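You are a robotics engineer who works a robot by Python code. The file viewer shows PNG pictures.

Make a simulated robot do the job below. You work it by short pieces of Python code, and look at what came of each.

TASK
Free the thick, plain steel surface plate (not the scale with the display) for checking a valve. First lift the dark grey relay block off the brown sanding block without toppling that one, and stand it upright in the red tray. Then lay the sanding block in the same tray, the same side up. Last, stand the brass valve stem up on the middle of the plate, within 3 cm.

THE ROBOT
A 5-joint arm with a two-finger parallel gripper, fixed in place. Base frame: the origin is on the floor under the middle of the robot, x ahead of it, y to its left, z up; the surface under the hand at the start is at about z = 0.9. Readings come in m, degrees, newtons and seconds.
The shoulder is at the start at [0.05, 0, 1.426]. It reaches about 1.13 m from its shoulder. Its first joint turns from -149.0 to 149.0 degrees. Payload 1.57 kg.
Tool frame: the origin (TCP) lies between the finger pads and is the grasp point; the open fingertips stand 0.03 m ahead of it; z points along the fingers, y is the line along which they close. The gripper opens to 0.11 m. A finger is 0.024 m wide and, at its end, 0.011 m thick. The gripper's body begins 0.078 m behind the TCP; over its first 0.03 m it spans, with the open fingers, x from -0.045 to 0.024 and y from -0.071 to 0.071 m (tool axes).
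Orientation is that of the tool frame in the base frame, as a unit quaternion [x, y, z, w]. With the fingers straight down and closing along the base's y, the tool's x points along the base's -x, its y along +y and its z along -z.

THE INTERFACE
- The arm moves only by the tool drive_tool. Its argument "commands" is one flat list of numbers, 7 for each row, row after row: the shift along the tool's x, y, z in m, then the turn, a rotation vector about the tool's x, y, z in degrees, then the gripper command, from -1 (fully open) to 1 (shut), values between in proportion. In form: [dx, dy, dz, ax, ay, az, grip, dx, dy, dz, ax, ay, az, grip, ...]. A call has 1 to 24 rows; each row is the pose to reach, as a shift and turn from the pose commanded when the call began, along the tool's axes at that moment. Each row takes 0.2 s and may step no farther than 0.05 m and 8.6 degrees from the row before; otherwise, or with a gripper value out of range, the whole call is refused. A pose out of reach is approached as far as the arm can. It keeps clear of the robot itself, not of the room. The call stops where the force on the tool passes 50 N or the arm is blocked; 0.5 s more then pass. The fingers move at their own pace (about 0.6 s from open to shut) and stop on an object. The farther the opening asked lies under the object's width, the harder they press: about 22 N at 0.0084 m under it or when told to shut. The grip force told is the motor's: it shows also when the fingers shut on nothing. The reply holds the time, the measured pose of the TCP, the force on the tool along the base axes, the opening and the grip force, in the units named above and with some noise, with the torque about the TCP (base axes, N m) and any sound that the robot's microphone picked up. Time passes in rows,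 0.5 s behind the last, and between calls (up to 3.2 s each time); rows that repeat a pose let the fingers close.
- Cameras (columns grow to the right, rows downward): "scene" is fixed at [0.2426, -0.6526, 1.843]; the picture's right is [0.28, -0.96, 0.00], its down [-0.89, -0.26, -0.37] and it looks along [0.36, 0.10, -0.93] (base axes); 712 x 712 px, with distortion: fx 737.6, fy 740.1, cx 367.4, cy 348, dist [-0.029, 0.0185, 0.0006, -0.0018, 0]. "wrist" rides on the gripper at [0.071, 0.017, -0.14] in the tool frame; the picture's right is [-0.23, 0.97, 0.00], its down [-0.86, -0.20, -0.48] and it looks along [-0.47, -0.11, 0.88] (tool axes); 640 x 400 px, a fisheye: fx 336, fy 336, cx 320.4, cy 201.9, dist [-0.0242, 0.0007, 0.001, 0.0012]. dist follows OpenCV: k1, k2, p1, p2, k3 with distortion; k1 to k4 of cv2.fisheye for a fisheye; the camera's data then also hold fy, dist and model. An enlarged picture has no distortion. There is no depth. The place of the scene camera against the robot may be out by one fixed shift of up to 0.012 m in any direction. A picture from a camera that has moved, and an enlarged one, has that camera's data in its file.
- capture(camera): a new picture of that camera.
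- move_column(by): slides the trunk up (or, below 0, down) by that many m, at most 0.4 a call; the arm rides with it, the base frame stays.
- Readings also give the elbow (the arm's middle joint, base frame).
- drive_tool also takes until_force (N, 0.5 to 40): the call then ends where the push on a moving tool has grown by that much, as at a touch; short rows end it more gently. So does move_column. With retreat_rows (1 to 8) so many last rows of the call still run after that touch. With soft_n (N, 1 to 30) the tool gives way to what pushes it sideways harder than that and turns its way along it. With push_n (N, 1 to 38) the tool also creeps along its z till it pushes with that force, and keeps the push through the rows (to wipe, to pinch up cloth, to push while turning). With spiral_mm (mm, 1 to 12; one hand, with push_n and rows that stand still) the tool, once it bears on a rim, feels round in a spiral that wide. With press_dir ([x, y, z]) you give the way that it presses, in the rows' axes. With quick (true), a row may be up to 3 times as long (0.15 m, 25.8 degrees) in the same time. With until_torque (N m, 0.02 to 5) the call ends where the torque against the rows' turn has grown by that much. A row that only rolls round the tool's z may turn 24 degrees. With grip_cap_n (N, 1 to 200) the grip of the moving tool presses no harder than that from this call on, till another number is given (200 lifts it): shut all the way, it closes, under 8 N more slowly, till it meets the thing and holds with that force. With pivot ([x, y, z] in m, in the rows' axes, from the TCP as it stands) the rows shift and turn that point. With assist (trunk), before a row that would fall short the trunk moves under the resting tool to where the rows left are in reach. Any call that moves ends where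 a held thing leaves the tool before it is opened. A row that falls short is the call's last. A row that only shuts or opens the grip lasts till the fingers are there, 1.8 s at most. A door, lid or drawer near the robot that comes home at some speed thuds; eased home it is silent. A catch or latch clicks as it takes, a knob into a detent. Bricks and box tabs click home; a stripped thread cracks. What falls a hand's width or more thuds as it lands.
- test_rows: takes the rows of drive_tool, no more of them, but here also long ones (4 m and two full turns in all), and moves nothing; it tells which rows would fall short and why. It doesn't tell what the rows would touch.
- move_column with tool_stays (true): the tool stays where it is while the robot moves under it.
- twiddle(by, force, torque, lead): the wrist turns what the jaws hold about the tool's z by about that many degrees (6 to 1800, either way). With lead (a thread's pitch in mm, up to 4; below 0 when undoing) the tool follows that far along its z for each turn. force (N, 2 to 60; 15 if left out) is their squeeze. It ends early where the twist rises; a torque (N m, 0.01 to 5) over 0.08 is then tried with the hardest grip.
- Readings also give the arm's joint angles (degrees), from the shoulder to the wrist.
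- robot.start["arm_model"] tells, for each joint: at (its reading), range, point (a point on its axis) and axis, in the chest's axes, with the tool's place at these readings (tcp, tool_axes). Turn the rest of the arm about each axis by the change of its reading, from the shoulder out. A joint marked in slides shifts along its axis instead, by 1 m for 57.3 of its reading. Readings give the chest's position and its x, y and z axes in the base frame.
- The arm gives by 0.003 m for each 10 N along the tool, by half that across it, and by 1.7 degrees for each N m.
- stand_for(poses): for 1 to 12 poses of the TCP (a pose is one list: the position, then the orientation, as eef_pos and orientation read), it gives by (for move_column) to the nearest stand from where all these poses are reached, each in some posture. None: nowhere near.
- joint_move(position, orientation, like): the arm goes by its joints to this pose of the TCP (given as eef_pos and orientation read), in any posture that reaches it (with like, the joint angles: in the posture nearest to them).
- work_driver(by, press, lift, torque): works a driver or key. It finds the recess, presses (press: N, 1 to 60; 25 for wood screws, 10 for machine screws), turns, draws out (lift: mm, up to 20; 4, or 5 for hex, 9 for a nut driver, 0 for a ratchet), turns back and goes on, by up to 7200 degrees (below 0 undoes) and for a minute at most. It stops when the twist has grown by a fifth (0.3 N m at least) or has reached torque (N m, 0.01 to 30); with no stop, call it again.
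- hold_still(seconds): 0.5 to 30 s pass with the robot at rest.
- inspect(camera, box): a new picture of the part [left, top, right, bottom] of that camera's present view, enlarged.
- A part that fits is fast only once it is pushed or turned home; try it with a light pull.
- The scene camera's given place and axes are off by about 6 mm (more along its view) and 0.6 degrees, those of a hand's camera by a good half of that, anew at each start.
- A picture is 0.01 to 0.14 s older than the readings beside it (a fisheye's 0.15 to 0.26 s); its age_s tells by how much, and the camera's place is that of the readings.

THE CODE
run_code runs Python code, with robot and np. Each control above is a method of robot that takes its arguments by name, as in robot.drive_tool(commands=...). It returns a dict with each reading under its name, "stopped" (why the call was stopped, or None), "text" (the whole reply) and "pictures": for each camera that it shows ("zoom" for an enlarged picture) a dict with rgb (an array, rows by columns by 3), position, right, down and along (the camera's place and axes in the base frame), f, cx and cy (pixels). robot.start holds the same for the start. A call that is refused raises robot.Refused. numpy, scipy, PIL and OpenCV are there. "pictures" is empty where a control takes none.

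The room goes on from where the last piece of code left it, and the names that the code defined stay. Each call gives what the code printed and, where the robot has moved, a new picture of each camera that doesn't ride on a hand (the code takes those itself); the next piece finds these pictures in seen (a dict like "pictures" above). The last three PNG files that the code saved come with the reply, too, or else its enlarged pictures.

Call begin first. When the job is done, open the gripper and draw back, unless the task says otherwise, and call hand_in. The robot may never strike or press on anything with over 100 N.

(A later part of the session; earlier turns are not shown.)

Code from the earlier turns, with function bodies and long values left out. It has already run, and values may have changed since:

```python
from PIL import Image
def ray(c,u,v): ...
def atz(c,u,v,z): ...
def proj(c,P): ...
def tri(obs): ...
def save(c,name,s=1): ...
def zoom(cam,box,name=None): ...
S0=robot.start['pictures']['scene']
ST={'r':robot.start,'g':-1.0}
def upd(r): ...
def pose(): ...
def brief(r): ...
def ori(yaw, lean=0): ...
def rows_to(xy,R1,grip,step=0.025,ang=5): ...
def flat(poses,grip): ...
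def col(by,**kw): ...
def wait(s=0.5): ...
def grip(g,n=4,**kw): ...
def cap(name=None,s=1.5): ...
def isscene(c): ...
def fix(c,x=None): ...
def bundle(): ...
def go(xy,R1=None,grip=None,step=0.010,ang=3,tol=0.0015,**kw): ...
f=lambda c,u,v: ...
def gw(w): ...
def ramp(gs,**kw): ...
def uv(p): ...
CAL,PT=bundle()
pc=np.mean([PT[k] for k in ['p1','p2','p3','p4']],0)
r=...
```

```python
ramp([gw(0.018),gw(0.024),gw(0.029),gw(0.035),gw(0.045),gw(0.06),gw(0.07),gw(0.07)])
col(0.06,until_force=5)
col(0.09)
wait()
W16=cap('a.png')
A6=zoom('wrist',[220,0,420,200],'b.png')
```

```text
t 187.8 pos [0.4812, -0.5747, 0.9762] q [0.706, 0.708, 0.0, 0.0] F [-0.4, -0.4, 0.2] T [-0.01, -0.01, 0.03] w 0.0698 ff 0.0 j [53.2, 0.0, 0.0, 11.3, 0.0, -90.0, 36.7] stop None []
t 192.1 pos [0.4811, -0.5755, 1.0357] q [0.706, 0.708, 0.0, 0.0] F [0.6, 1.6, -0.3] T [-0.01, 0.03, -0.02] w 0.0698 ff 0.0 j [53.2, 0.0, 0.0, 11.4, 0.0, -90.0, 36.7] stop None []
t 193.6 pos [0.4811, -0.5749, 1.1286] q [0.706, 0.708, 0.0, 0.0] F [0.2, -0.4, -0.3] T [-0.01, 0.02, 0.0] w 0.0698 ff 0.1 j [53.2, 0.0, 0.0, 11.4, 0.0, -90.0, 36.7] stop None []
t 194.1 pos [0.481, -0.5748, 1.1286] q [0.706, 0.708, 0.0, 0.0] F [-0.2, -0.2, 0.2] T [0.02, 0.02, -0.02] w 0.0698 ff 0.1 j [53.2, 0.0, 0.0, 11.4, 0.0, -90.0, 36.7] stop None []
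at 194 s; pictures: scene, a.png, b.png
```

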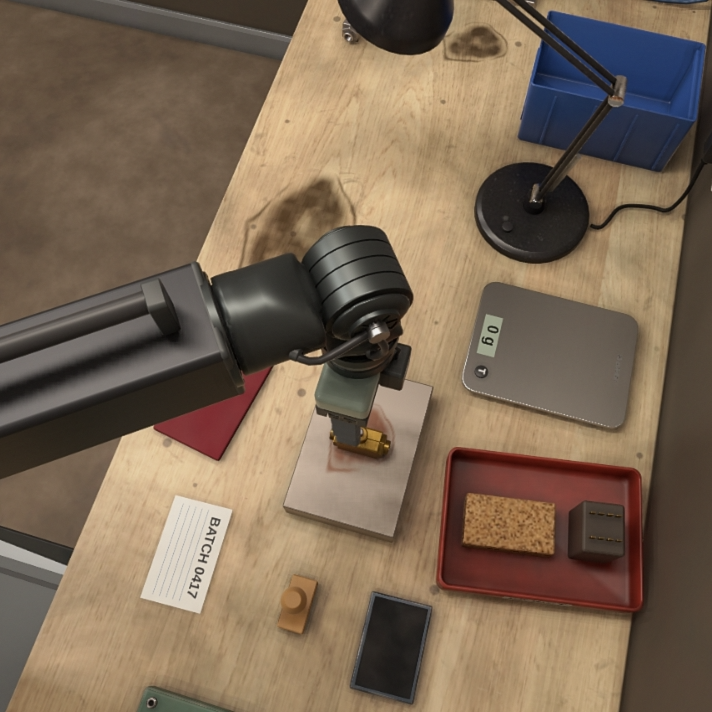

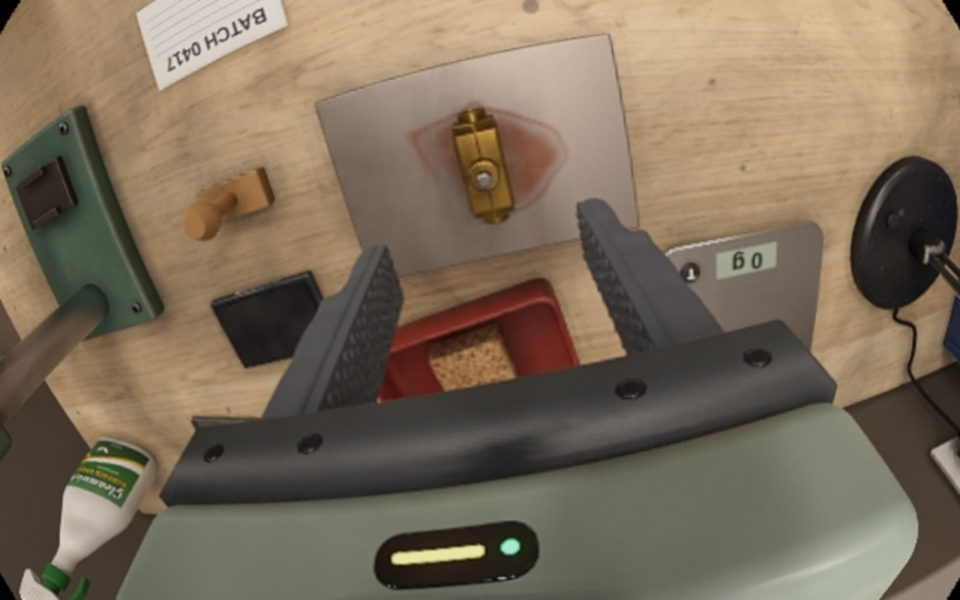

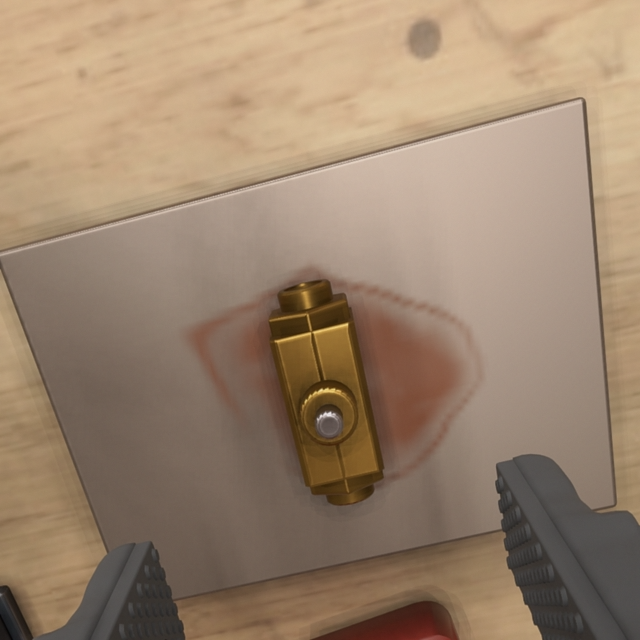

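```python
col(0.058)
go((0.56,-0.37),ori(-90,0),grip=-1)
wait(1)
st=atz(fix(A6),328,423,0.993);print('stem',st,'offset',np.linalg.norm(st[:2]-pc[:2]))
zoom('scene',[270,320,660,640],'a.png')
S1=robot.capture(camera='scene')['pictures']['scene']
d=np.abs(S1['rgb'].astype(int)-S0['rgb'].astype(int)).max(2)
Image.fromarray(np.clip(d*3,0,255).astype(np.uint8)).save('b.png')
```

```text
t 195.3 pos [0.4797, -0.5752, 1.1844] q [0.706, 0.708, 0.0, 0.0] F [0.8, 0.2, 0.0] T [0.03, 0.01, -0.04] w 0.0698 ff 0.1 j [53.2, 0.0, 0.0, 11.4, 0.0, -90.0, 36.7] stop None []
t 201.9 pos [0.5599, -0.3699, 1.184] q [0.707, 0.707, -0.001, 0.001] F [0.4, -0.2, 0.7] T [0.01, 0.03, 0.02] w 0.1097 ff 0.0 j [35.9, 0.0, 0.0, 6.3, -0.1, -90.0, 54.0] stop None []
t 202.9 pos [0.5599, -0.3699, 1.184] q [0.707, 0.707, 0.0, 0.001] F [-0.5, 0.3, 0.4] T [-0.03, -0.01, -0.02] w 0.1097 ff 0.0 j [35.9, 0.0, 0.0, 6.3, 0.0, -90.0, 54.0] stop None []
stem [ 0.4802 -0.575   0.993 ] offset 0.00020442795830962664
at 203 s; pictures: scene, a.png, b.png
```

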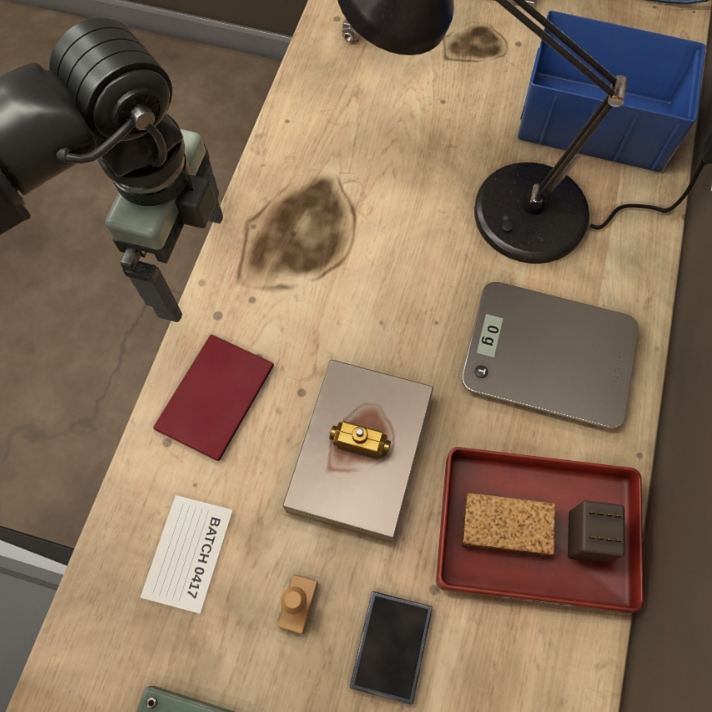

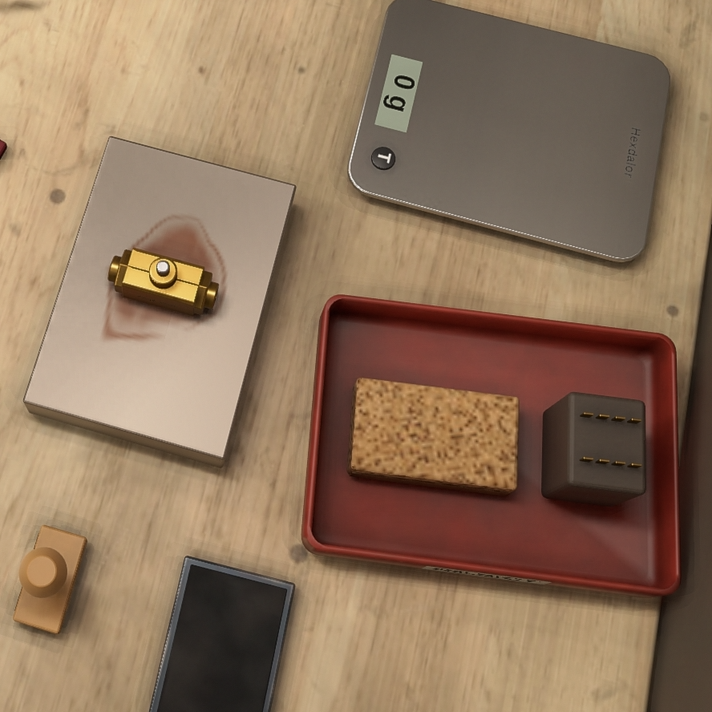

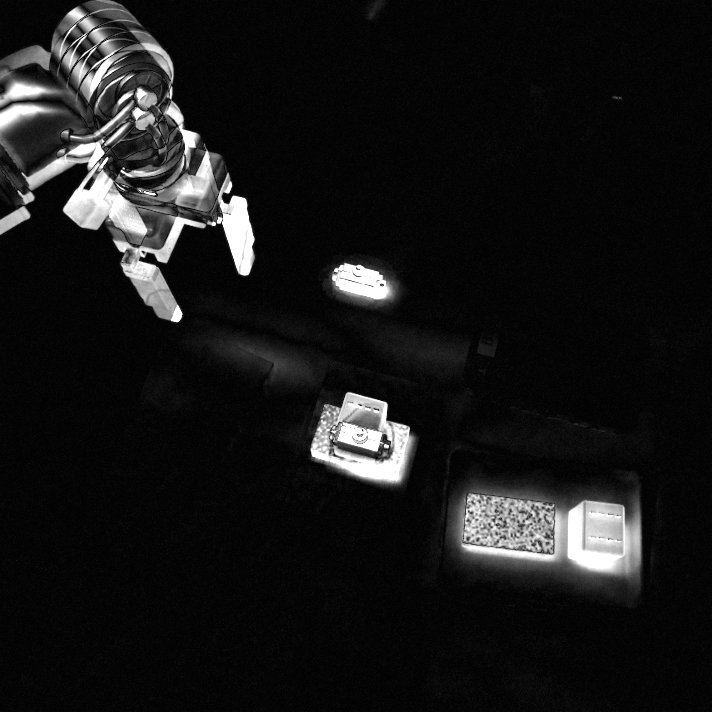

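Request:
hand_in()

```text
Handed in.
```

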